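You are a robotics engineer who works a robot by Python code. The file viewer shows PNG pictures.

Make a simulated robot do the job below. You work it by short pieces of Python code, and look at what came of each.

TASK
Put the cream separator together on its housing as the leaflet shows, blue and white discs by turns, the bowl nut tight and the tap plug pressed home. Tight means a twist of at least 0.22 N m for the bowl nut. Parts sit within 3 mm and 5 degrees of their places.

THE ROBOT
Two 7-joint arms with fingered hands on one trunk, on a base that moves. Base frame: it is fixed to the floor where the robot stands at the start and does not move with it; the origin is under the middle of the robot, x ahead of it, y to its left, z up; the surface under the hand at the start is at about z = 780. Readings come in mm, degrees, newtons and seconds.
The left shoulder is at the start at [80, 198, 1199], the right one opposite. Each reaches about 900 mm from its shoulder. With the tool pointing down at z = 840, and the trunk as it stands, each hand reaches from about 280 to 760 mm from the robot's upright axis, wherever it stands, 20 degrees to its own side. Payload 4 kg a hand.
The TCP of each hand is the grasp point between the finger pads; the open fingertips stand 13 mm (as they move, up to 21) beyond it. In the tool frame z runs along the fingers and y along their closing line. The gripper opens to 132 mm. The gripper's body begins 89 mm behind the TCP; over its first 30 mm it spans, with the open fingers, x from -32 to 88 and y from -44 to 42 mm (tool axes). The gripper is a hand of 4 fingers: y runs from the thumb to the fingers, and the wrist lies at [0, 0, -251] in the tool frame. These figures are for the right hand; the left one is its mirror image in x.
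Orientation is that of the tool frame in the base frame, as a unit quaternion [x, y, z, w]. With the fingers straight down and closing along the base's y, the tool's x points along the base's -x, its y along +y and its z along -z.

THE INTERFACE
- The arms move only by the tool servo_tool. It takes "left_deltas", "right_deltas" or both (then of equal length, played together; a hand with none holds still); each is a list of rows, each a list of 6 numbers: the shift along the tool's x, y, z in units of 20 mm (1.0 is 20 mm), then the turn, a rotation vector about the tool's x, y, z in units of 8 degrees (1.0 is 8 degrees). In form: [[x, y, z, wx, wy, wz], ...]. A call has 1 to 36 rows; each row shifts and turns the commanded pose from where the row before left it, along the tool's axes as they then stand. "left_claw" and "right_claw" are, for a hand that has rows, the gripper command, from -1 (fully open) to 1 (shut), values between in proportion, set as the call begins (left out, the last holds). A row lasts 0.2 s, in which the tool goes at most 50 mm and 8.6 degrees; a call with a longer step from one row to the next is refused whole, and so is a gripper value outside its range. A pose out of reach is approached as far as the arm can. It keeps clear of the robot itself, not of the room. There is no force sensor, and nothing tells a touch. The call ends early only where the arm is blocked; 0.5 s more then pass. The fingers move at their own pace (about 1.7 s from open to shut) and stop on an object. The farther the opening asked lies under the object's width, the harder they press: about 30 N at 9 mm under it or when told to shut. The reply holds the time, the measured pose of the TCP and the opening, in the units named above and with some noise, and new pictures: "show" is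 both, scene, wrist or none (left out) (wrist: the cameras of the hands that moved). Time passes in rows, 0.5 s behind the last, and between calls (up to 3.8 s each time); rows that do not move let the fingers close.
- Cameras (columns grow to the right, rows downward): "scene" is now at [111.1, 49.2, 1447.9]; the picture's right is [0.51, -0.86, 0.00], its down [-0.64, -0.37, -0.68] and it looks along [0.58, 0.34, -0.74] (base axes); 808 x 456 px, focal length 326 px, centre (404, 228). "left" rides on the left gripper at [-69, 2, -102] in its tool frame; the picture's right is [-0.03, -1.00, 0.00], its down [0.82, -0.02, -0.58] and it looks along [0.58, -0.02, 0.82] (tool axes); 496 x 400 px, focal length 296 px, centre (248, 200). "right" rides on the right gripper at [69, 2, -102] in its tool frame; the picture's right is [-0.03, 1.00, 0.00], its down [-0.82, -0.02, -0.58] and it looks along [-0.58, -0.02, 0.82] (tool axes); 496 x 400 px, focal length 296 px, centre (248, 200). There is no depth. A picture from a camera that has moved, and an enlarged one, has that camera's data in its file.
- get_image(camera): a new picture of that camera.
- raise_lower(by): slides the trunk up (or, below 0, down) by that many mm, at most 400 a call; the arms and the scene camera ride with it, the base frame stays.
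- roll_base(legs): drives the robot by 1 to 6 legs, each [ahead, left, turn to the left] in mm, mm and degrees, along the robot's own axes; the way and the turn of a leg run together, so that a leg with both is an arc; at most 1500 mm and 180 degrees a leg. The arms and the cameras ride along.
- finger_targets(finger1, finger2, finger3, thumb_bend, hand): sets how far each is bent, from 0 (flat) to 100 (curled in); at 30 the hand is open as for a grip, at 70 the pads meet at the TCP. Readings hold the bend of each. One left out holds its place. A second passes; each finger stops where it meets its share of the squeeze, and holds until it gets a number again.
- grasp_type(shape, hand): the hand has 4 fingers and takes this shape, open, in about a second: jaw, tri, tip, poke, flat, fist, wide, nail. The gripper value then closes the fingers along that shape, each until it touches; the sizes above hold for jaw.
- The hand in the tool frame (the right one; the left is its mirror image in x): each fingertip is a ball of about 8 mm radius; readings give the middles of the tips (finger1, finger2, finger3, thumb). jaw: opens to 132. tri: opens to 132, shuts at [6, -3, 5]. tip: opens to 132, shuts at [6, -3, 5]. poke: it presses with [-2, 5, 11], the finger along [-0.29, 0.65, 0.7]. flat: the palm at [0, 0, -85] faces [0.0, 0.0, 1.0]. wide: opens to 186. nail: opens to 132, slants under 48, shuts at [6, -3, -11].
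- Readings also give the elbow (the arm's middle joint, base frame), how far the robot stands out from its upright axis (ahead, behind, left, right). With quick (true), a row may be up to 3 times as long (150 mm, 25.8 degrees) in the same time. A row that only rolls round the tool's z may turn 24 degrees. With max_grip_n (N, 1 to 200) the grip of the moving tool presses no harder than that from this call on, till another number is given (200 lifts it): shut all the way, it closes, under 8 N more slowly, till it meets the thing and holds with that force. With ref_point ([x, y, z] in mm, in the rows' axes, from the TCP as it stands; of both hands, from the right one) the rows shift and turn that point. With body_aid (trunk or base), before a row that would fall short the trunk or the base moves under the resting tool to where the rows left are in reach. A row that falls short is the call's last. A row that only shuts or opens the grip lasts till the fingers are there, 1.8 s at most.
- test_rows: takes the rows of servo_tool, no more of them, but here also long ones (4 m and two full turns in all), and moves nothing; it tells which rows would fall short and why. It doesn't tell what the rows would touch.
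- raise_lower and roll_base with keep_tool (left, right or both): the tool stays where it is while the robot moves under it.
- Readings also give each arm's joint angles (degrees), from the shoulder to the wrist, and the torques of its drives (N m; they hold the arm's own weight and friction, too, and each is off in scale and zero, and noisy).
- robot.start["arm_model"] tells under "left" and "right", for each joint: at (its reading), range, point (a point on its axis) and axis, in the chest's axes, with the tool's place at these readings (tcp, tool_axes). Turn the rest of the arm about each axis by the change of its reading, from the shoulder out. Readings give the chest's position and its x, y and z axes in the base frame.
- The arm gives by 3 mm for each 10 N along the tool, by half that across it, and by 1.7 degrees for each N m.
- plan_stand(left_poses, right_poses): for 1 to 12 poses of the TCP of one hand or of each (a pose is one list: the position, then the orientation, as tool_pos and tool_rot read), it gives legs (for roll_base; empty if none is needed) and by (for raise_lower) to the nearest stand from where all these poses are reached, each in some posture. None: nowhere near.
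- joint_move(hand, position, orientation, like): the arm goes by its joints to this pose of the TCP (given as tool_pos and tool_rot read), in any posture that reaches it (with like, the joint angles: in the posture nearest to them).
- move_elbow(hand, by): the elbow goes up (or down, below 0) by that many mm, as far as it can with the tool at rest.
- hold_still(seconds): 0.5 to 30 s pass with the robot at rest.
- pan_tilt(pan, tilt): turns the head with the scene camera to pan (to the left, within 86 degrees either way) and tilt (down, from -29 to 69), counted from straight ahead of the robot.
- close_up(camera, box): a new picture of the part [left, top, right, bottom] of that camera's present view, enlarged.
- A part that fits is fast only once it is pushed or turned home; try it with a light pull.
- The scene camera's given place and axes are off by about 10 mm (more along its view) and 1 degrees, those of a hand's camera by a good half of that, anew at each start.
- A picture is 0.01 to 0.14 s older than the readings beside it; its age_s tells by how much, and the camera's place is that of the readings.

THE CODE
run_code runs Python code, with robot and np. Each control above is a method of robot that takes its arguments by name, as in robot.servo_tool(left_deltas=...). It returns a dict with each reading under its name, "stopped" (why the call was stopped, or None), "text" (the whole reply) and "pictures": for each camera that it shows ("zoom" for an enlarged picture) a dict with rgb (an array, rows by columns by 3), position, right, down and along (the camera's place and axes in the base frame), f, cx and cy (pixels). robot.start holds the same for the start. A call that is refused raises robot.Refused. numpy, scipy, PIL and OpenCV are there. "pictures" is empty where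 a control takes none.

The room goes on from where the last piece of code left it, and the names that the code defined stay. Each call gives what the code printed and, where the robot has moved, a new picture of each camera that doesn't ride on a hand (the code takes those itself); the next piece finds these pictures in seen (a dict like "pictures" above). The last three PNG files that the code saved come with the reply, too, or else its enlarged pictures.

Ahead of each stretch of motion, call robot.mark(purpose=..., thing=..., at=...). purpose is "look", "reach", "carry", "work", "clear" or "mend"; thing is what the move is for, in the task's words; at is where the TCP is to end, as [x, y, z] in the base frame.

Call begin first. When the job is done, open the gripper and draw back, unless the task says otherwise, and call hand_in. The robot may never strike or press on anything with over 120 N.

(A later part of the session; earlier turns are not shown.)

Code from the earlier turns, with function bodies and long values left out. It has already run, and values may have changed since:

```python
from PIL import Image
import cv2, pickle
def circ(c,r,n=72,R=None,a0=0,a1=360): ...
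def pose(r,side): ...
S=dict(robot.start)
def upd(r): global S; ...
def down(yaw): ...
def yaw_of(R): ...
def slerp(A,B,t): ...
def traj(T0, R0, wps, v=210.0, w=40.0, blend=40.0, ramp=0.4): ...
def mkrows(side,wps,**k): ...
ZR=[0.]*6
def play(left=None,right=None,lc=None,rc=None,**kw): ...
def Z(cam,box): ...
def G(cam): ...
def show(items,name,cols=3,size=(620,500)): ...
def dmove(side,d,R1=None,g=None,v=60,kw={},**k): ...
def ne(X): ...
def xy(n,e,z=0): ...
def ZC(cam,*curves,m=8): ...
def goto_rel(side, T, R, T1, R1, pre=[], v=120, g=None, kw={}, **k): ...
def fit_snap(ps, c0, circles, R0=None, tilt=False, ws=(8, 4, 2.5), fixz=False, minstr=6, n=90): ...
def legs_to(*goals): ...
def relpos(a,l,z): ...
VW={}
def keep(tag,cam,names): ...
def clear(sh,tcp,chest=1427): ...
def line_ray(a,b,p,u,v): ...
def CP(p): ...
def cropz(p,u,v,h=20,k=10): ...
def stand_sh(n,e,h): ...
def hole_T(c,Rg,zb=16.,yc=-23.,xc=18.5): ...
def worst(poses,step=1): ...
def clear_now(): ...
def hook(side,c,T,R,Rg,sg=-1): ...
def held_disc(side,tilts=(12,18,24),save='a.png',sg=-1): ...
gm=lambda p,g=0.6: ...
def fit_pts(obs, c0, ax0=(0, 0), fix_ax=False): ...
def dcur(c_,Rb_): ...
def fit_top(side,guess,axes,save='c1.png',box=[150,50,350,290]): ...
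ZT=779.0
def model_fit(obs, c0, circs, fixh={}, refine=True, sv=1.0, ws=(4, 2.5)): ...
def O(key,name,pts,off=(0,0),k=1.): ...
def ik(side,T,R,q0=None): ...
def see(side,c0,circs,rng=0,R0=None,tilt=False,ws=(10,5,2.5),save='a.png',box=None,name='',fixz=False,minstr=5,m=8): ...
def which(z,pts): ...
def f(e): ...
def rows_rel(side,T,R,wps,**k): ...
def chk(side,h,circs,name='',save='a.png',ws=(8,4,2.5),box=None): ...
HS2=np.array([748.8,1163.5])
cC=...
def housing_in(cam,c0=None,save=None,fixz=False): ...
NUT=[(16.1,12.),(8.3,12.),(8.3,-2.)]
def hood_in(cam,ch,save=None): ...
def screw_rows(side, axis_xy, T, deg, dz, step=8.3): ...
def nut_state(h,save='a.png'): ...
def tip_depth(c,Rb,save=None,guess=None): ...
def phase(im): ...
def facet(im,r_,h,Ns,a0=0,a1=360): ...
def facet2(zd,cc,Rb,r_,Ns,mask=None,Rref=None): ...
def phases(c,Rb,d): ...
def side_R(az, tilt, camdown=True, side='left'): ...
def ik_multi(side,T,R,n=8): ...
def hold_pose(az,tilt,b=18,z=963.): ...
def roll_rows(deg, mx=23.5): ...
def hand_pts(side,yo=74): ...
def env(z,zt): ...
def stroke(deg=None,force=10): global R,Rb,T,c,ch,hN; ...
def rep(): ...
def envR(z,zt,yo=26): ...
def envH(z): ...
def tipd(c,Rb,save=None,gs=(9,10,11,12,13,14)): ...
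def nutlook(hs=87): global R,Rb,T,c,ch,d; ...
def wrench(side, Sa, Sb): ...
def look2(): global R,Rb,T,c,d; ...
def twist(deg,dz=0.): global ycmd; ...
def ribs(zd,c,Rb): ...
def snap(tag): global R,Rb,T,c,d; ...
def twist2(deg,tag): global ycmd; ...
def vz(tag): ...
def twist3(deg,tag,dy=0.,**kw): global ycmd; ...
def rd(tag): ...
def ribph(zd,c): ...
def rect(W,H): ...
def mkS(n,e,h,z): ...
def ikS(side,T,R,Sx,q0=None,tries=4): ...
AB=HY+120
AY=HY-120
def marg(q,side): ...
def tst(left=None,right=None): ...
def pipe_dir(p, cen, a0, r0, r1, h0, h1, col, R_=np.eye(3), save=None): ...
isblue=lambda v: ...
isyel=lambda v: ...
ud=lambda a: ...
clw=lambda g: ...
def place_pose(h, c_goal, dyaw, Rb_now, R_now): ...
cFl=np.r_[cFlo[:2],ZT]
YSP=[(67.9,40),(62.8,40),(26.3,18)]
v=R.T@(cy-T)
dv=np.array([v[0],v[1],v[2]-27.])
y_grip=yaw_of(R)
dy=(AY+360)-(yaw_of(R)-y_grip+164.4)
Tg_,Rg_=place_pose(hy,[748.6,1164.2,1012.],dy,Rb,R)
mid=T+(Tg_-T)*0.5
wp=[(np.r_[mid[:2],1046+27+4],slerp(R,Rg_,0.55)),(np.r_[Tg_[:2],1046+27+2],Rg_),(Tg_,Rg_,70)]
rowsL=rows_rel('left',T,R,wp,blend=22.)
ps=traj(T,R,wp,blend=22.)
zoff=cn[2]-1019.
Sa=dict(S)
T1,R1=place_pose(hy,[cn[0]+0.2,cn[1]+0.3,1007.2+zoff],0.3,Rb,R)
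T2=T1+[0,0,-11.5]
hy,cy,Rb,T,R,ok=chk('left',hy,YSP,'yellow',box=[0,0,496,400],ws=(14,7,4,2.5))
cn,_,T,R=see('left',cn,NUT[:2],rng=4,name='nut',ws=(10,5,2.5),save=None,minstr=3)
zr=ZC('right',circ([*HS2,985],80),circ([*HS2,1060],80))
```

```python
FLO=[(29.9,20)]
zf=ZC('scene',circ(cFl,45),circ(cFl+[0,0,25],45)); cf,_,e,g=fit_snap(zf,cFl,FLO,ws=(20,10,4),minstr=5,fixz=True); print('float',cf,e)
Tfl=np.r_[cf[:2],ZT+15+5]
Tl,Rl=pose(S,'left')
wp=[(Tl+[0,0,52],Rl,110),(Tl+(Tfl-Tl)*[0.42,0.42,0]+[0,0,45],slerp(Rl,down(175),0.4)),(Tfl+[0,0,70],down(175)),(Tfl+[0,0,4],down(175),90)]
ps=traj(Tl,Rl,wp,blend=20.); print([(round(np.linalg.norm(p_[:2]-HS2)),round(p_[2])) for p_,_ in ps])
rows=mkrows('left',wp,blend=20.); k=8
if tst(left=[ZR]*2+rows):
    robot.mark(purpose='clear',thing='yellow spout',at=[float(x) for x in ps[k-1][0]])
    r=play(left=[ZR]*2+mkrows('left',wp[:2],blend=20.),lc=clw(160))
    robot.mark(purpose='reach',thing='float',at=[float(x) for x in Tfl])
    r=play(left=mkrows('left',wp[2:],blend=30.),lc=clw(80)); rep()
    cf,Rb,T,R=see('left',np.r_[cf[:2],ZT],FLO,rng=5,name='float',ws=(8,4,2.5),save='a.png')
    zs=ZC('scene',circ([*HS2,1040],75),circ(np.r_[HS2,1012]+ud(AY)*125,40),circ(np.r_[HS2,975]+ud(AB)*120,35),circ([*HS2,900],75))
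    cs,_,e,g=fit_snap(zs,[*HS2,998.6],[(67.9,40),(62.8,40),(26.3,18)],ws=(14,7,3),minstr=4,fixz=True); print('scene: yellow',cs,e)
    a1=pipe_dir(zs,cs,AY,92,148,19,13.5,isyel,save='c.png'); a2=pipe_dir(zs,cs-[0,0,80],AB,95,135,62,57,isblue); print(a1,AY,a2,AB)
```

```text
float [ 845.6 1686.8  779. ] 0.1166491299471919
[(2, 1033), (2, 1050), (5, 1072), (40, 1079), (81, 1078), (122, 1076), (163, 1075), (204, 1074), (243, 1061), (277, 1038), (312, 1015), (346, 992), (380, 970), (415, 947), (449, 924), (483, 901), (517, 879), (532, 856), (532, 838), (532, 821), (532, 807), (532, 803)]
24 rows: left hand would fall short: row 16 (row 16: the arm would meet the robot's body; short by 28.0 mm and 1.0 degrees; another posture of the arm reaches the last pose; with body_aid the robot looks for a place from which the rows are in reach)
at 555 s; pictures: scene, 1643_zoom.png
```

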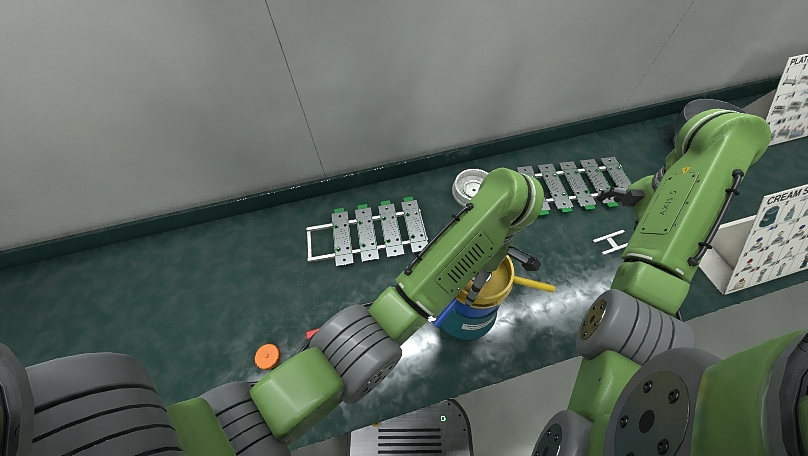

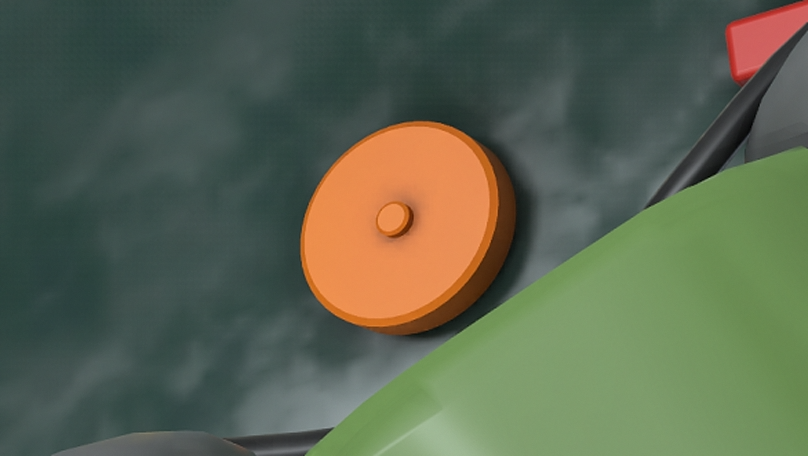

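```python
Tl,Rl=pose(S,'left'); Pl=relpos(400,500,1078); yl=S['robot x, y, heading'][2]+200
wp=[(Tl+[0,0,52],Rl,110),(relpos(485,170,1078),down(195)),(Pl,down(yl))]
rowsL=[ZR]*2+mkrows('left',wp,blend=60.)
ps=traj(Tl,Rl,wp,blend=60.); print([(round(np.linalg.norm(p_[:2]-HS2)),round(p_[2])) for p_,_ in ps][:8])
if tst(left=rowsL):
    robot.mark(purpose='clear',thing='yellow spout',at=[float(x) for x in Pl])
    r=play(left=rowsL,lc=clw(160)); rep()
    zs=ZC('scene',circ([*HS2,1040],75),circ(np.r_[HS2,1012]+ud(AY)*125,40),circ(np.r_[HS2,975]+ud(AB)*120,35),circ([*HS2,900],75))
    cs,_,e,g=fit_snap(zs,[*HS2,998.6],[(67.9,40),(62.8,40),(26.3,18)],ws=(14,7,3),minstr=4,fixz=True); print('scene: yellow',cs,e)
    a1=pipe_dir(zs,cs,AY,92,148,19,13.5,isyel,save='c.png'); a2=pipe_dir(zs,cs-[0,0,80],AB,95,135,62,57,isblue); print(a1,AY,a2,AB)
    keep('s8','scene',['plug','flo','cham'])
cCh=np.r_[cC[:2],ZT]
for st,zc in (((290,1200,0),1270),((290,1180,10),1330),((290,1150,15),1360),((290,1130,20),1385)):
    Sx=mkS(*st,zc); print(st,zc,'chamber',ikS('right',cCh+[0,0,27],down(60),Sx,q0=[-20,40,0,40,150,95,10],tries=1),'float',ikS('left',cFl+[0,0,20],down(195),Sx,q0=[40,20,0,70,150,100,20],tries=1))
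    Sx=mkS(*st,1435); print('      place R',ikS('right',np.r_[HS2,1077],down(100),Sx,q0=[-40,-20,85,50,112,157,-10],tries=1),'L',ikS('left',np.r_[HS2,1100],down(170),Sx,q0=[-20,-20,85,50,112,157,60],tries=1))
```

```text
[(2, 1033), (2, 1049), (5, 1071), (38, 1080), (78, 1080), (118, 1079), (158, 1079), (198, 1079)]
23 rows: every row is in reach
t 561.5 R [680.4, 887.4, 1086.9] gap 159.5 q7 -92.5 tq [-2.41, 13.98, 17.42, 7.88, -0.11, 0.21, -0.07] [[18.8, 87.8, -3.8], [-18.5, 88.4, -3.4], [-17.8, -88.8, -3.7], [17.7, -87.2, -3.2]]
   L [1021.5, 1763.9, 1073.0] 159.7 [[-17.6, 88.1, -3.4], [17.4, 88.6, -4.9], [17.9, -88.3, -3.7], [-18.5, -87.9, -3.2]] [0.08, 16.24, 9.49, 5.45, -0.13, -0.11, -0.35] [454.8, 1472.4, 1422.7]
scene: yellow [ 749.  1163.5  998.6] 0.08076336503258844
pipe [-128.5 -128.4 -128.4 -128.5 -128.3 -128.4 -128.3 -128.5 -128.4 -128.4 -128.4 -128.5] width 16.0
pipe [111.2 111.3 111.3 111.4 111.4 111.4 111.5 111.5 111.5 111.5 111.6 111.6] width 14.5
-128.39953848505152 -128.6 111.51543090145607 111.4
(290, 1200, 0) 1270 chamber (array([ -4.,  65.,  -8.,  24., 150.,  97.,  -2.]), 0.0) float (array([ 53.,  10.,  31.,  64., 130., 134.,   9.]), 0.0)
      place R (array([-44., -37.,  88.,  65., 111., 158., -41.]), 0.0) L (array([-32., -53.,  95.,  77., 106., 164.,  44.]), 3.1)
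(290, 1180, 10) 1330 chamber (array([  5.,  51.,  -4.,  33., 150.,  98.,  -1.]), 0.0) float (array([ 40.,  28.,   2.,  66., 140., 118.,  21.]), 0.0)
      place R (array([-39., -42.,  89.,  70., 109., 160., -38.]), 0.0) L (array([-38., -46.,  95.,  69., 106., 164.,  40.]), 1.8)
(290, 1150, 15) 1360 chamber (array([  8.,  49.,  -4.,  32., 152.,  93.,   3.]), 0.0) float (array([ 36.,  38.,  -1.,  47., 149., 102.,  29.]), 0.0)
      place R (array([-38., -41.,  89.,  69., 110., 160., -33.]), 0.0) L (array([-37., -44.,  95.,  68., 106., 164.,  34.]), 1.3)
(290, 1130, 20) 1385 chamber (array([ 12.,  47.,  -4.,  32., 154.,  89.,   5.]), 0.0) float (array([ 30.,  59., -12.,  19., 159.,  77.,  39.]), 3.9)
      place R (array([-36., -41.,  89.,  69., 110., 160., -31.]), 0.0) L (array([-38., -41.,  95.,  64., 106., 164.,  30.]), 0.0)
at 562 s; pictures: scene, c.png
```

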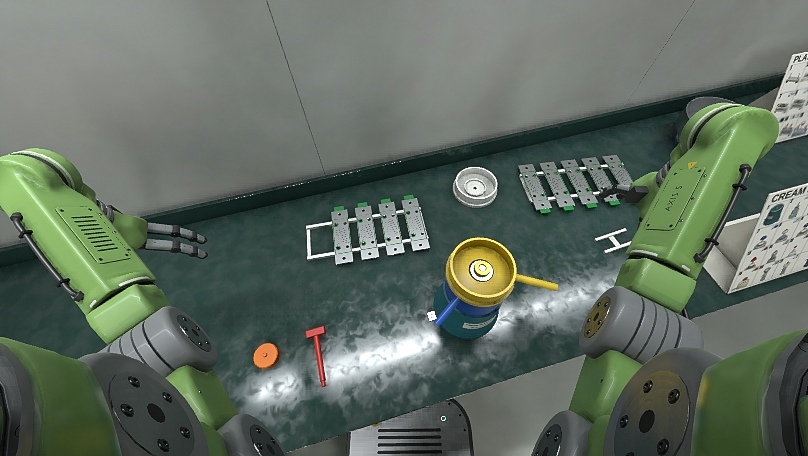

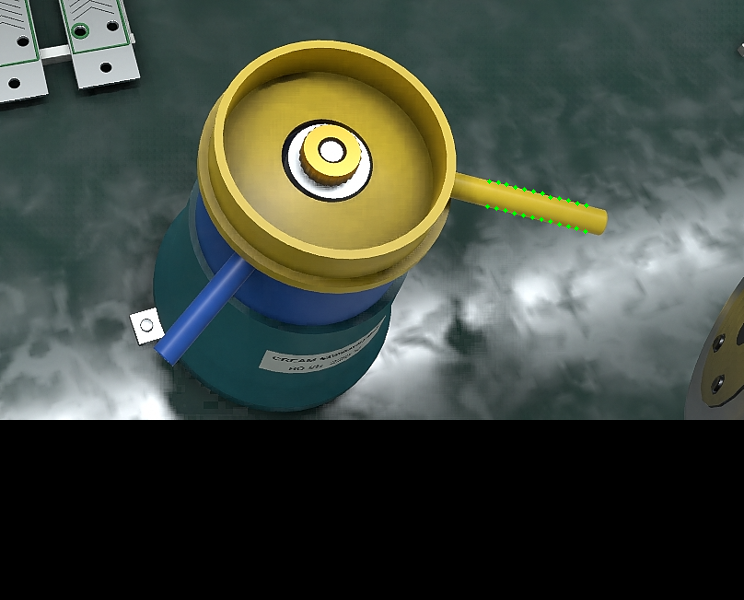

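```python
st=(280,1140,25); Sx=mkS(*st,1335)
print('chamber',ikS('right',cCh+[0,0,27],down(100),Sx,q0=[10,40,0,40,150,95,-30],tries=1),'float',ikS('left',cFl+[0,0,20],down(210),Sx,q0=[30,40,0,50,150,100,40],tries=1))
Sx=mkS(*st,1436); a=ikS('right',np.r_[HS2,1077],down(140),Sx,q0=[-40,-40,88,68,112,157,-40],tries=1); b=ikS('left',np.r_[HS2,1100],down(170),Sx,q0=[-38,-40,92,62,108,160,30],tries=1); print(a,b)
if a[1]<0.5 and b[1]<0.5:
    robot.mark(purpose='reach',thing='float chamber',at=[float(x) for x in cCh+[0,0,27]])
    r=upd(robot.roll_base(legs=legs_to(st))); print(r['stopped'])
    r=upd(robot.raise_lower(by=float(1335-S['chest position'][2])))
    rep(); print(S['robot x, y, heading'],ne(np.r_[S['robot x, y, heading'][:2],0]),S['right_joint angles'],S['left_joint angles'],yaw_of(pose(S,'right')[1]),yaw_of(pose(S,'left')[1]))
    show([(G('left'),[],[]),(G('right'),[],[])],'b.png',cols=2,size=(744,600))
```

```text
chamber (array([ 19.,  39.,  -0.,  51., 145., 109., -46.]), 0.0) float (array([ 22.,  51.,  -4.,  33., 151.,  95.,  50.]), 0.0)
(array([-29., -47.,  89.,  75., 109., 160., -73.]), 0.0) (array([-43., -31.,  91.,  58., 107., 163.,  31.]), 0.0)
None
t 566.0 R [968.8, 830.7, 998.0] gap 159.5 q7 -92.5 tq [-2.2, 13.97, 18.96, 9.03, -0.05, 0.28, -0.05] [[18.8, 87.8, -3.8], [-18.5, 88.4, -3.4], [-17.8, -88.8, -3.7], [17.7, -87.2, -3.2]]
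   L [626.3, 1705.8, 983.4] 159.7 [[-17.6, 88.1, -3.4], [17.4, 88.6, -4.9], [17.9, -88.3, -3.7], [-18.5, -87.9, -3.2]] [0.71, 15.07, 9.29, 5.27, -0.01, -0.09, -0.39] [406.8, 1106.6, 1336.6]
[406.8, 1107.1, 18.7] [ 282.9 1145.1] [33.8, -8.7, 82.4, 40.2, 117.6, 151.0, -92.5] [43.6, -10.7, 84.6, 36.8, 123.4, 144.0, 9.8] 104.63224574329247 -141.20892413669463
at 566 s; pictures: scene, b.png
```

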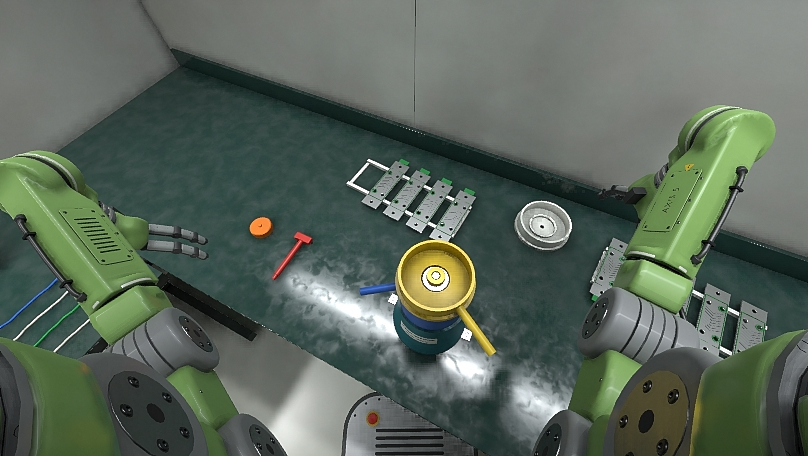

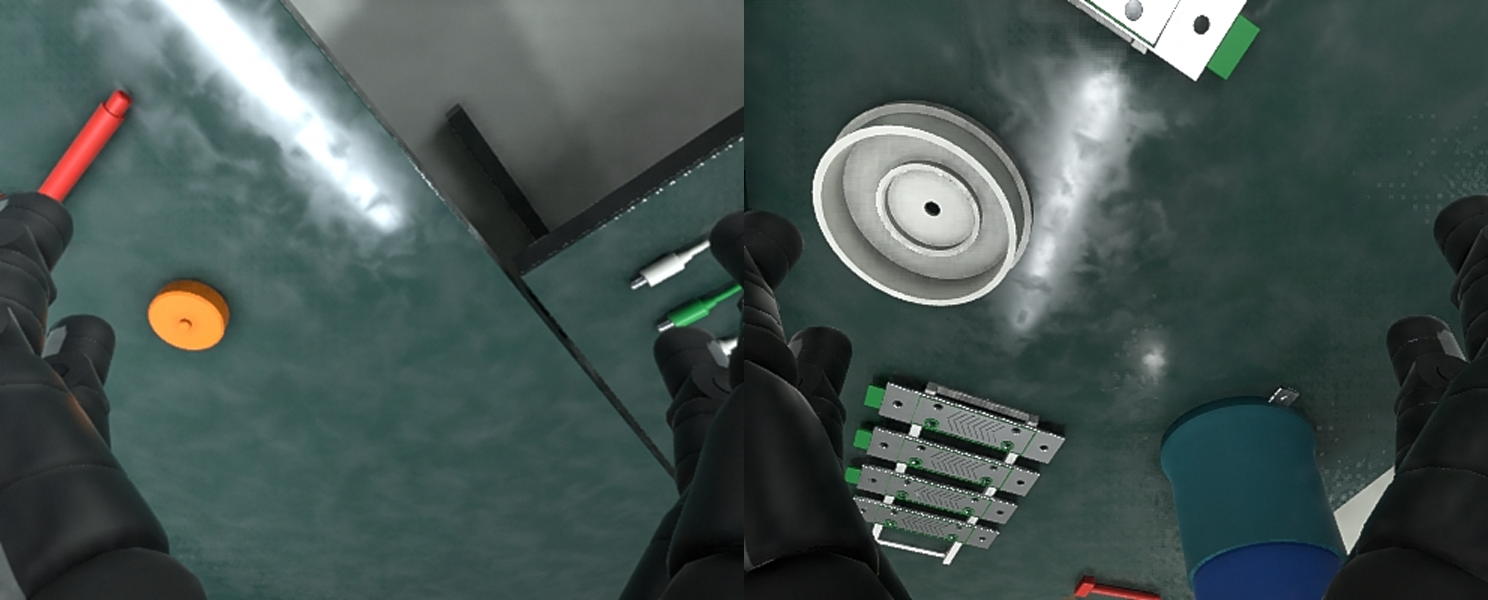

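```python
CHM=[(67.9,40),(62.8,40),(36.9,18),(31.9,18),(5.9,10)]
cc_,Rb,Tr,Rr=see('right',cCh,CHM,rng=6,name='chamber',ws=(8,4,2.5),save='a.png',minstr=4)
cf,Rb,Tl,Rl=see('left',np.r_[cf[:2],ZT],[(29.9,19),(28.3,20)],rng=6,name='float',ws=(8,4,2.5),save='b.png',fixz=True)
keep('l9','left',['plug']); VW[('plug','s9')]=ZC('scene',circ([800,1530,785],95))
zs=ZC('scene',circ(cCh,190)); Image.fromarray(cv2.resize(gm(zs)['rgb'],None,fx=1.5,fy=1.5,interpolation=cv2.INTER_CUBIC)).save('c.png')
show([(gm(zs),[],[np.array([xy(n_,e_,ZT) for n_ in (1080,1100,1120) for e_ in np.arange(900,1200,5)]),circ(cc_+[0,0,12],112)])],'c.png',size=(1212,684))
```

```text
chamber [1087.6  930.4  779.5] err 0.14 n 384 in tool [ -65.7 -140.1  217.3] tilt [0. 0.]
float [ 851.2 1688.7  779. ] err 0.38 n 97 in tool [163.6 153.3 205.4] tilt [0. 0.]
at 566 s; pictures: a.png, b.png, c.png
```

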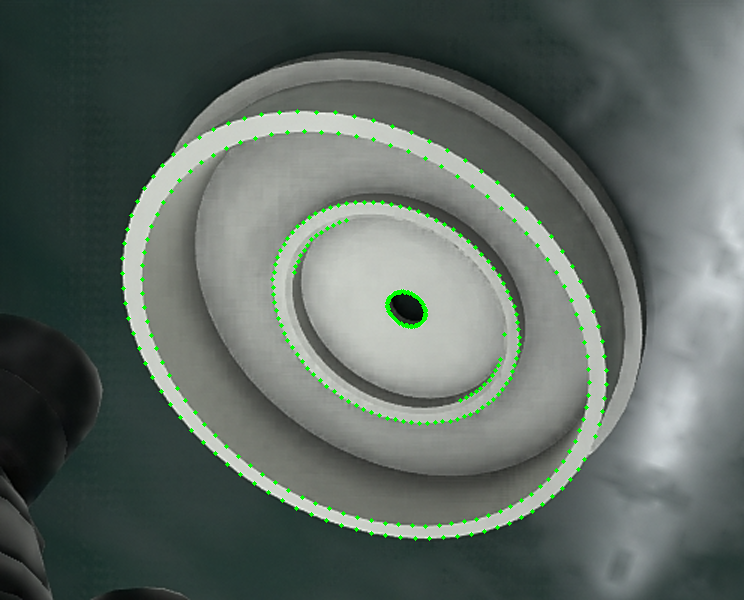

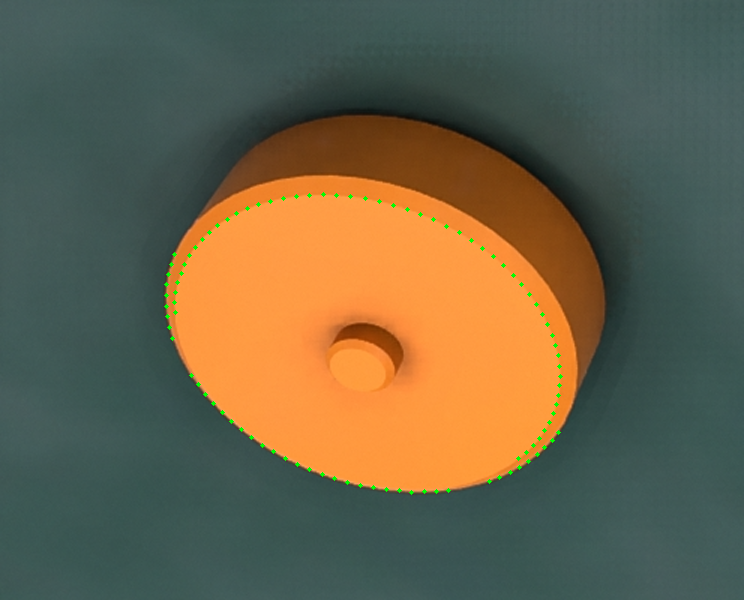

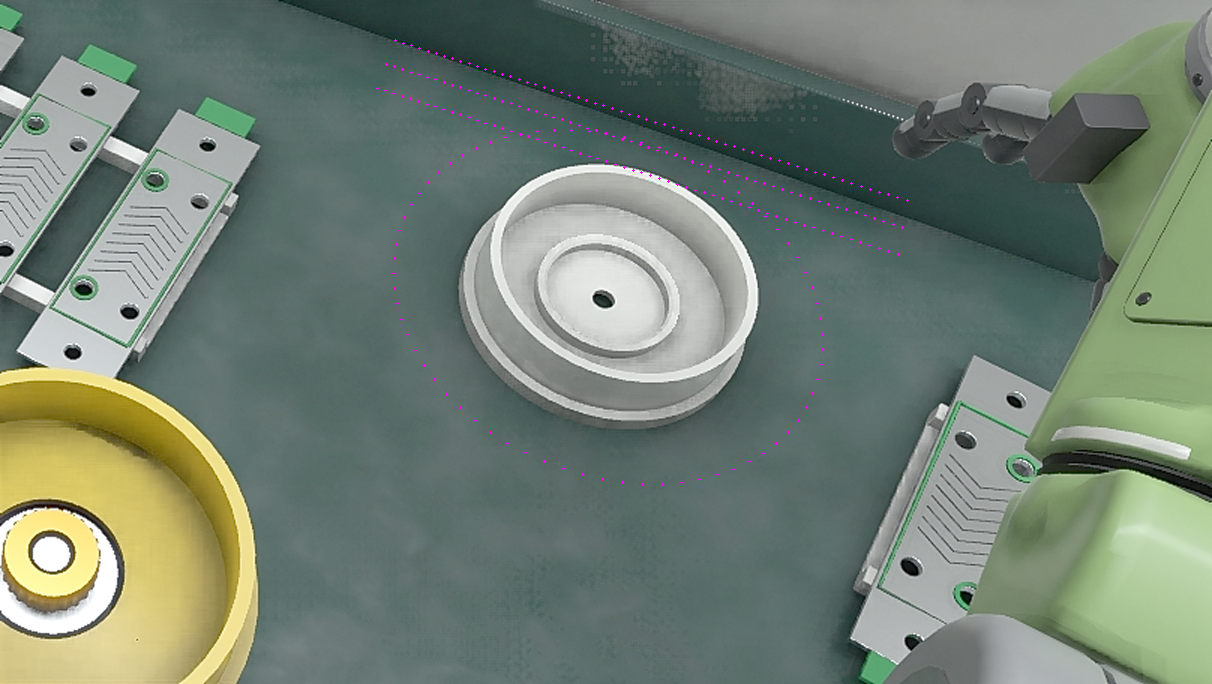

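```python
Tch=np.r_[cc_[:2],ZT+27]; Tfl=np.array([847.5,1687.4,ZT+24])
rowsR=rows_rel('right',Tr,Rr,[(Tch+[0,0,60],down(110)),(Tch,down(110),90)])
rowsL=rows_rel('left',Tl,Rl,[(Tfl+[0,0,55],down(208)),(Tfl,down(208),90)])
if tst(rowsL,rowsR):
    robot.mark(purpose='reach',thing='float chamber (right) and float (left)',at=[float(x) for x in Tch])
    r=play(left=rowsL,right=rowsR,lc=clw(85),rc=clw(160)); rep()
    cc_,Rb,Tr,Rr=see('right',np.r_[cc_[:2],ZT],CHM,rng=4,name='chamber',ws=(8,4,2.5),save='a.png',minstr=4,box=[0,0,496,400])
    cf,Rb,Tl,Rl=see('left',np.r_[847.5,1687.4,ZT],[(29.9,18.5),(28.4,20)],rng=7,name='float',ws=(8,4,2.5),save='b.png')
```

```text
11 rows: every row is in reach
t 569.3 R [1087.1, 930.1, 804.9] gap 159.5 q7 -53.9 tq [-1.74, 20.99, 17.89, 8.12, -0.05, 0.17, -0.06] [[18.8, 87.8, -3.8], [-18.5, 88.4, -3.4], [-17.8, -88.8, -3.7], [17.7, -87.2, -3.2]]
   L [846.1, 1684.9, 805.1] 83.3 [[-18.3, 50.2, 5.9], [18.2, 49.8, 5.0], [17.6, -50.5, 4.3], [-19.3, -50.0, 5.0]] [0.39, 25.76, 8.81, 4.64, -0.04, -0.05, -0.34] [409.0, 1108.0, 1335.5]
chamber [1087.5  930.7  778.8] err 0.16 n 381 in tool [-1.1 -0.6 25.3] tilt [0. 0.]
float [ 849.2 1688.5  780.8] err 0.16 n 112 in tool [ 2.9 -2.5 24.2] tilt [0. 0.]
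at 569 s; pictures: scene, a.png, b.png
```

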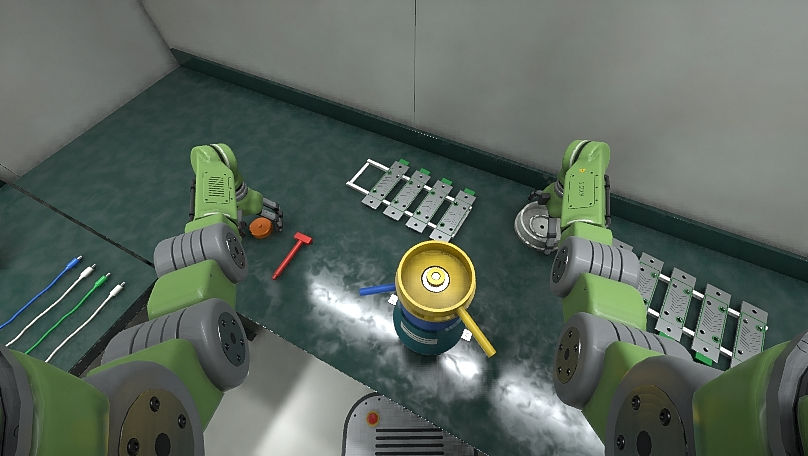

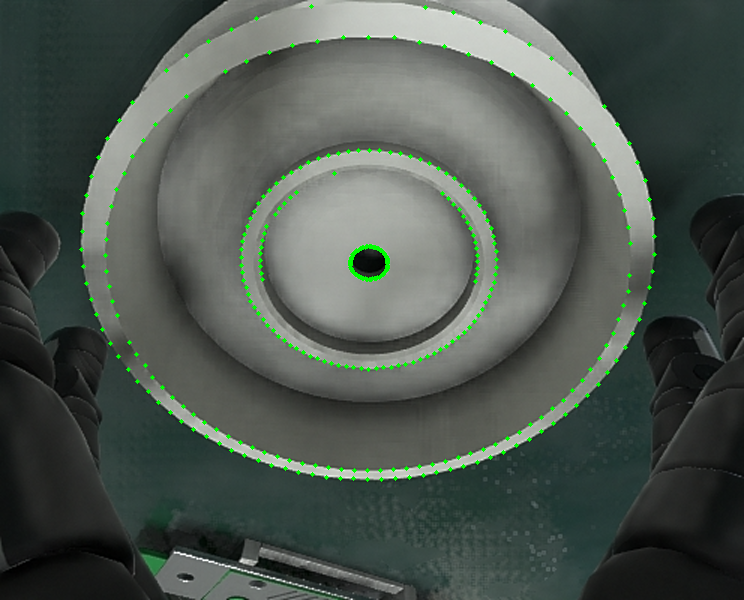

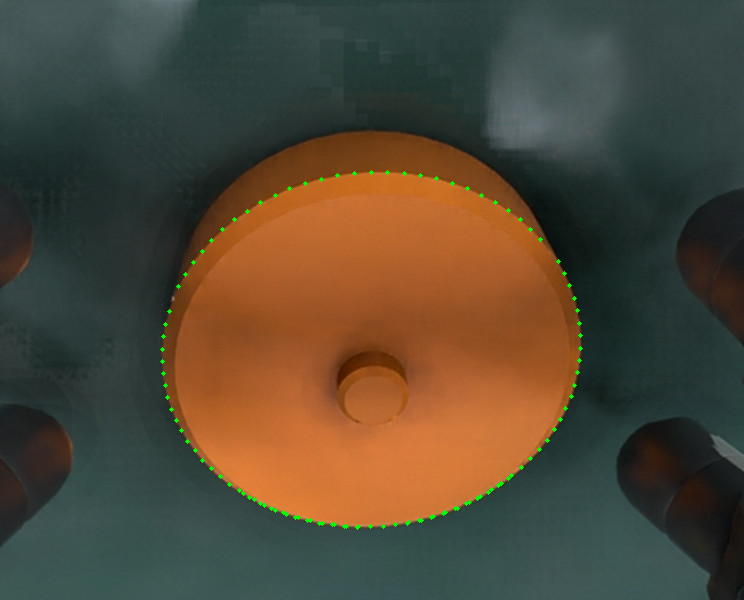

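```python
vr=Rr.T@(cc_-Tr); dr=np.array([vr[0],vr[1],vr[2]-27.]); vl=Rl.T@(cf-Tl); dl=np.array([vl[0]+0.4,vl[1],6.0])
r=play(left=[[*(float(x) for x in dl*k/20),0,0,0] for k in (0.6,0.4)]+[ZR,ZR],right=[[*(float(x) for x in dr*k/20),0,0,0] for k in (0.6,0.4)]+[ZR,ZR],lc=clw(43),rc=clw(119),max_grip_n=14); rep()
FL2=[(29.9,18.5)]
cc_,Rc,Tr,Rr=see('right',np.r_[cc_[:2],ZT],CHM,rng=4,name='chamber',ws=(8,4,2.5),save=None,minstr=4,box=[0,0,496,400],tilt=True); hc=(Rr.T@(cc_-Tr),Rr.T@Rc)
cf,Rf,Tl,Rl=see('left',cf,FL2,rng=4,name='float',ws=(8,4,2.5),save='b.png'); hf=(Rl.T@(cf-Tl),Rl.T@Rf)
if np.abs(hc[0][:2]).max()<3 and np.abs(hf[0][:2]).max()<3 and hf[0][2]<21:
    robot.mark(purpose='carry',thing='float chamber',at=[*map(float,HS2),1060.])
    r=upd(robot.raise_lower(by=float(1437-S['chest position'][2]))); rep()
    hc,cc_,Rc,Tr,Rr,ok=chk('right',hc,CHM,'chamber',box=[0,0,496,400],ws=(14,7,4,2.5))
    hf,cf,Rf,Tl,Rl,ok=chk('left',hf,FL2,'float',save='b.png',ws=(14,7,4,2.5))
```

```text
t 570.6 R [1086.9, 931.1, 807.2] gap 127.5 q7 -53.9 tq [-3.19, 19.94, 17.45, 7.9, 0.0, 0.25, -0.05] [[18.2, 71.2, 5.1], [-18.4, 69.8, 5.0], [-17.8, -71.8, 5.0], [18.0, -71.6, 5.2]]
   L [848.7, 1688.5, 797.1] 46.2 [[-17.8, 29.3, 5.0], [18.2, 28.2, 3.5], [18.4, -28.8, 4.3], [-18.7, -31.1, 3.9]] [0.74, 26.86, 8.99, 4.62, -0.07, -0.06, -0.36] [408.9, 1108.2, 1335.5]
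chamber [1087.2  931.4  779.3] err 0.16 n 368 in tool [ 0.3 -0.7 28.1] tilt [-0.1  0. ]
float [ 848.5 1688.1  781.5] err 0.17 n 84 in tool [-0.3 -0.1 17. ] tilt [0. 0.]
t 572.3 R [1088.3, 931.6, 902.3] gap 126.8 q7 -54.0 tq [-2.46, 20.97, 18.54, 8.76, -0.16, 0.23, -0.07] [[18.2, 71.2, 5.1], [-18.4, 69.8, 5.0], [-18.1, -71.1, 4.4], [18.7, -70.5, 6.1]]
   L [848.0, 1687.9, 893.5] 45.7 [[-17.6, 29.6, 4.9], [18.5, 28.4, 4.5], [18.7, -30.8, 5.1], [-17.7, -31.4, 4.9]] [0.7, 25.42, 9.51, 5.18, -0.15, 0.08, -0.46] [408.9, 1108.3, 1429.4]
chamber [1087.8  932.6  873.6] err 0.14 n 371 in tool [-0.4  0.1 27.9] tilt [ 0.7 -1.1]
   moved in hand [-0.7  0.8 -0.2]
float [ 849.2 1686.9  875.9] err 0.15 n 83 in tool [-0.3  0.  17.4] tilt [-0.3  0.5]
   moved in hand [-0.   0.1  0.4]
at 572 s; pictures: scene, a.png, b.png
```

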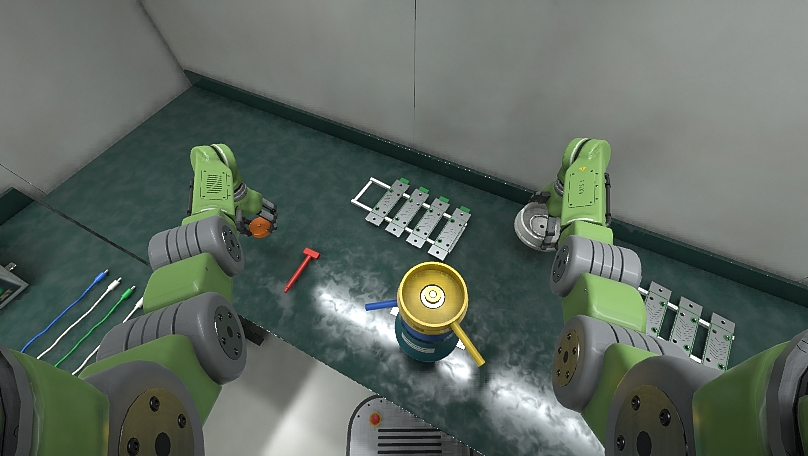

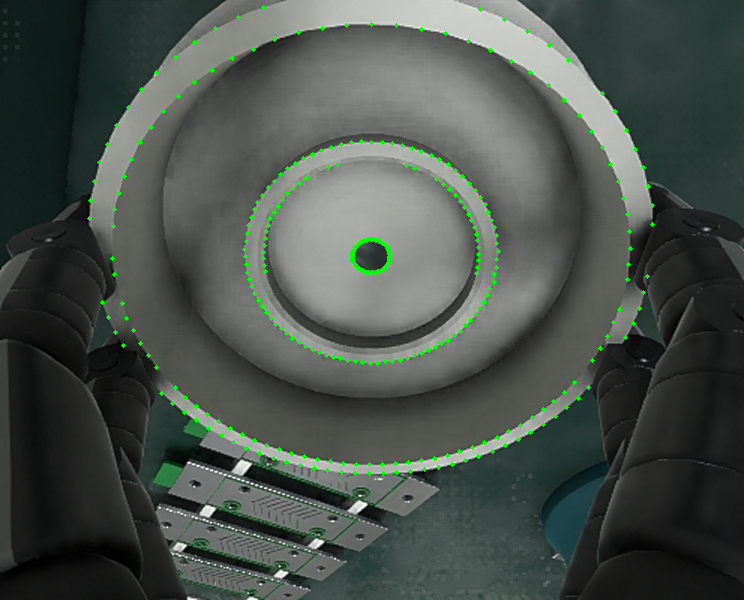

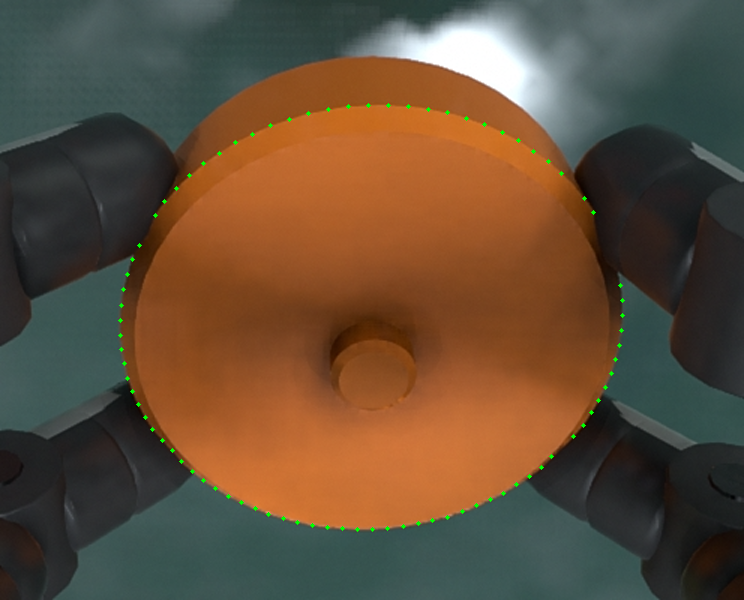

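```python
CY=np.array([749.0,1163.7])
Tg_,Rg_=place_pose(hc,[*CY,1045.],0,Rc,Rr); mid=Tr+(Tg_-Tr)*0.55
wp=[(np.r_[mid[:2],1052+28],slerp(Rr,Rg_,0.5)),(np.r_[Tg_[:2],1052+28],Rg_,170),(Tg_,Rg_,40)]
rowsR=rows_rel('right',Tr,Rr,wp,blend=20.); ps=traj(Tr,Rr,wp,blend=20.); print([(round(np.linalg.norm(p_[:2]-HS2)),round(p_[2]-28)) for p_,_ in ps])
Pl=np.array([805,1405,1100.]); rowsL=rows_rel('left',Tl,Rl,[(Pl,down(100))])
if tst(rowsL,rowsR):
    robot.mark(purpose='carry',thing='float chamber',at=[float(x) for x in Tg_-[0,0,12]])
    r=play(left=rowsL,right=rowsR); rep()
    hc,cc_,Rc,Tr,Rr,ok=chk('right',hc,CHM,'chamber',box=[0,0,496,400],ws=(14,7,4,2.5),save=None)
    hf,cf,Rf,Tl,Rl,ok=chk('left',hf,FL2,'float',save=None,ws=(14,7,4,2.5))
    zs=ZC('scene',circ([*HS2,1090],80),circ([*HS2,960],80)); Image.fromarray(cv2.resize(gm(zs)['rgb'],None,fx=1.6,fy=1.6,interpolation=cv2.INTER_CUBIC)).save('a.png')
    show([(G('left'),[],[]),(G('right'),[],[])],'b.png',cols=2,size=(744,600))
```

```text
[(403, 880), (380, 898), (349, 922), (319, 946), (288, 970), (257, 995), (227, 1019), (196, 1043), (164, 1052), (132, 1052), (100, 1052), (69, 1052), (37, 1052), (6, 1052), (0, 1047), (0, 1045)]
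16 rows: every row is in reach
t 576.1 R [748.0, 1163.6, 1075.5] gap 126.2 q7 -47.7 tq [-1.88, 5.52, 17.66, 8.71, -0.09, 0.22, -0.09] [[18.2, 71.2, 5.1], [-18.4, 69.8, 5.0], [-18.1, -71.1, 4.4], [18.0, -71.2, 5.7]]
   L [802.7, 1406.3, 1100.3] 45.4 [[-17.6, 29.6, 4.9], [18.5, 28.4, 4.5], [18.5, -29.9, 4.5], [-18.2, -29.9, 4.4]] [1.0, 12.37, 9.57, 5.16, -0.01, -0.09, -0.34] [407.2, 1108.5, 1423.4]
chamber [ 748.  1163.2 1045.5] err 0.17 n 371 in tool [-0.4 -0.1 28. ] tilt [-0.2  0.2]
   moved in hand [-0.  -0.2  0.2]
float [ 804.6 1405.6 1084.1] err 0.20 n 83 in tool [-0.4  0.  17.3] tilt [0.4 0.1]
   moved in hand [-0.1 -0.  -0. ]
at 576 s; pictures: scene, a.png, b.png
```

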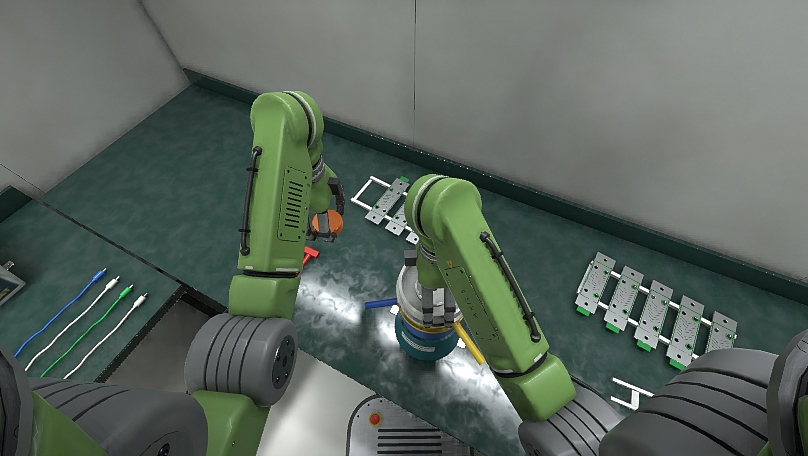

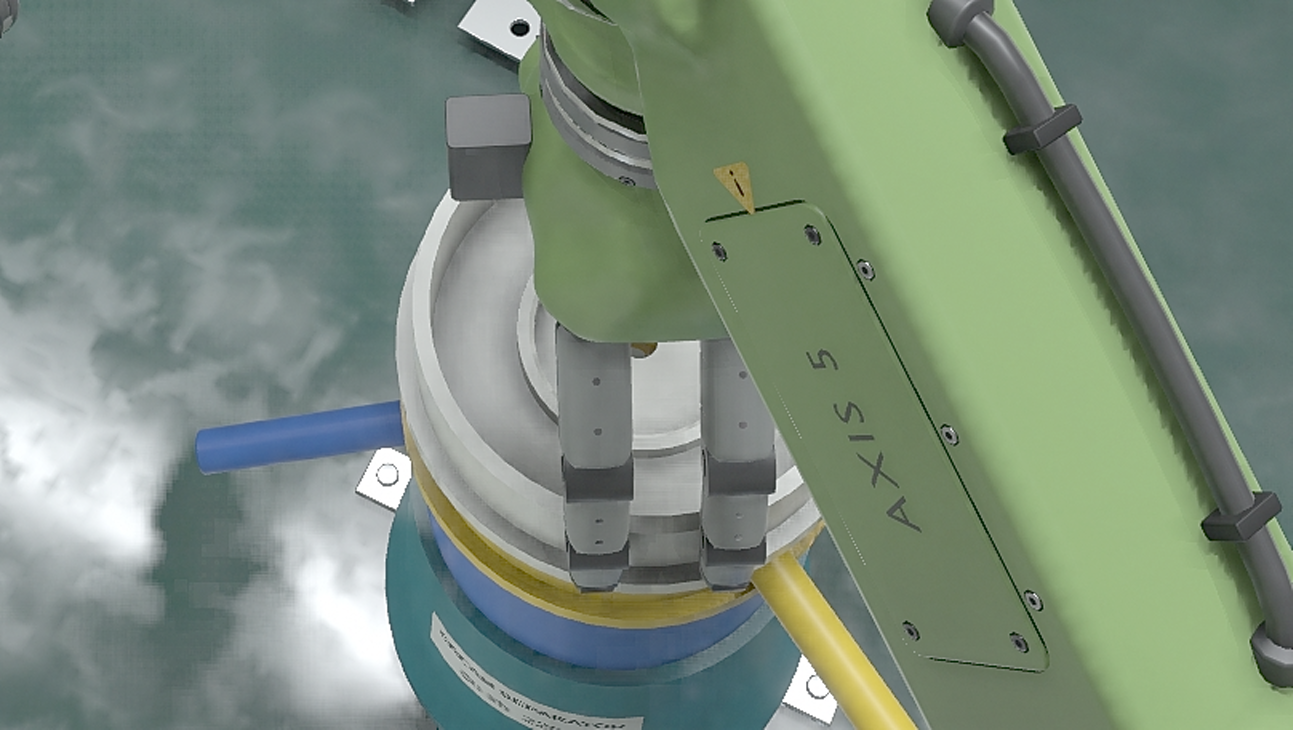

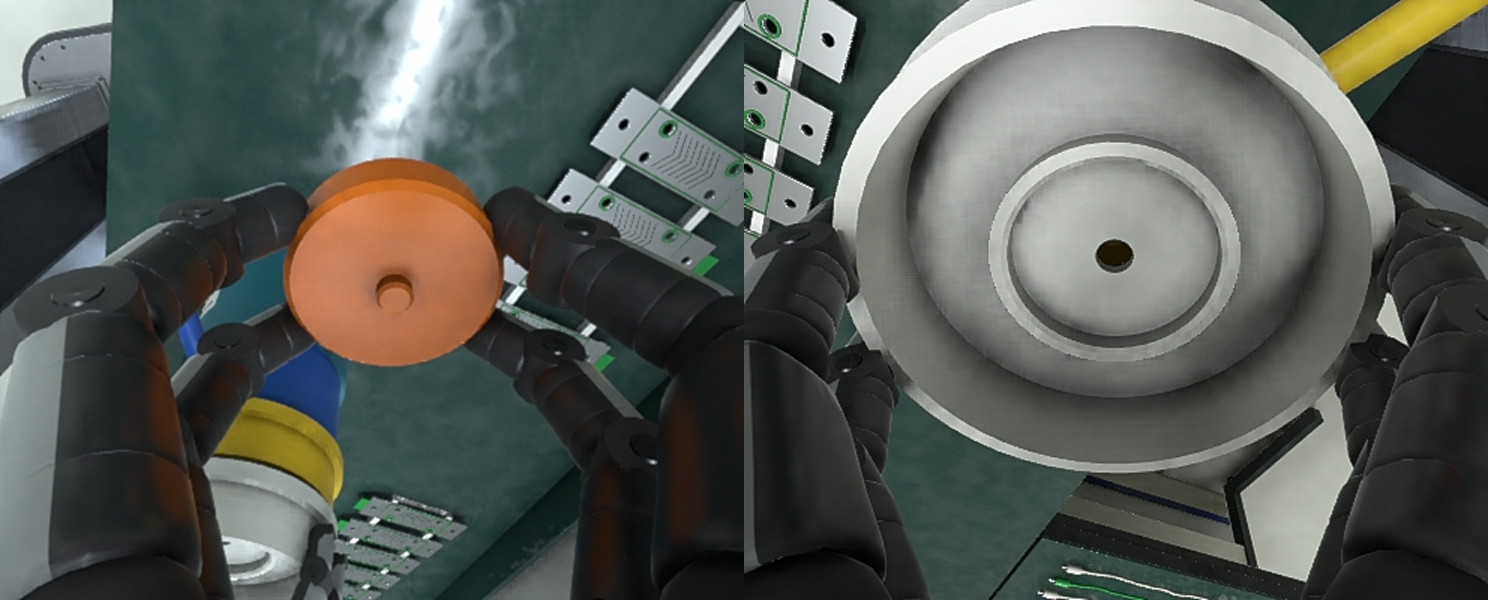

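```python
c1_,_,e1,g1=fit_snap(zs,cc_,[(67.9,40,100,200),(62.8,40,100,200),(73.9,0,120,195),(36.9,18,90,220)],ws=(10,5,2.5),minstr=4,fixz=True)
c2_,_,e2,g2=fit_snap(zs,[*CY,998.6],[(73.9,0,135,225),(73.9,10,135,225),(67.9,-80,145,225)],ws=(8,4,2.5),minstr=4,fixz=True)
print(c1_,e1,c2_,e2); show([(zs,[x[1] for x in g1+g2],[])],'c.png',size=(1212,684))
off=np.clip(0.5*(c2_-c1_)[:2]+0.5*(np.array([748.6,1164.4])-cc_[:2]),-2,2); print(off)
Sa=dict(S); T1,R1=place_pose(hc,[*(cc_[:2]+off),1043.5],0,Rc,Rr); T2=T1+[0,0,-13.5]
r=goto_rel('right',Tr,Rr,T2,R1,pre=[(T1,R1,10)],v=18,blend=1.); rep(); print(wrench('right',Sa,S).round(1))
hc,cc_,Rc,Tr,Rr,ok=chk('right',hc,CHM,'chamber',box=[0,0,496,400],ws=(14,7,4,2.5),save=None)
zs=ZC('scene',circ([*HS2,1090],80),circ([*HS2,960],80)); Image.fromarray(cv2.resize(gm(zs)['rgb'],None,fx=1.6,fy=1.6,interpolation=cv2.INTER_CUBIC)).save('a.png')
zl_=Z('left',[110,230,260,400]); Image.fromarray(cv2.resize(gm(zl_)['rgb'],None,fx=2,fy=2,interpolation=cv2.INTER_CUBIC)).save('b.png')
```

```text
[ 747.5 1162.9 1045.5] 0.12495980296371995 [ 749.2 1163.8  998.6] 0.19668819193154097
[1.1 1. ]
t 577.8 R [748.6, 1164.0, 1061.4] gap 126.7 q7 -46.3 tq [-2.77, 2.26, 13.86, 6.33, 0.1, 0.48, -0.12] [[18.6, 69.1, 4.7], [-17.4, 69.5, 4.9], [-18.1, -71.1, 4.4], [18.9, -71.8, 6.4]]
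   L [802.3, 1406.2, 1100.4] 45.4 [[-17.6, 29.6, 4.9], [18.5, 28.4, 4.5], [18.5, -29.9, 4.5], [-17.5, -30.2, 4.1]] [0.64, 13.23, 9.49, 5.1, -0.01, -0.11, -0.37] [406.1, 1107.4, 1422.3]
[ 3.6  0.5  7.8  0.1  0.4 -0. ]
chamber [ 749.3 1164.1 1031.5] err 0.14 n 374 in tool [-0.4 -0.4 28. ] tilt [-0.2 -0. ]
   moved in hand [ 0.  -0.2 -0.1]
at 578 s; pictures: scene, c.png, a.png, b.png
```

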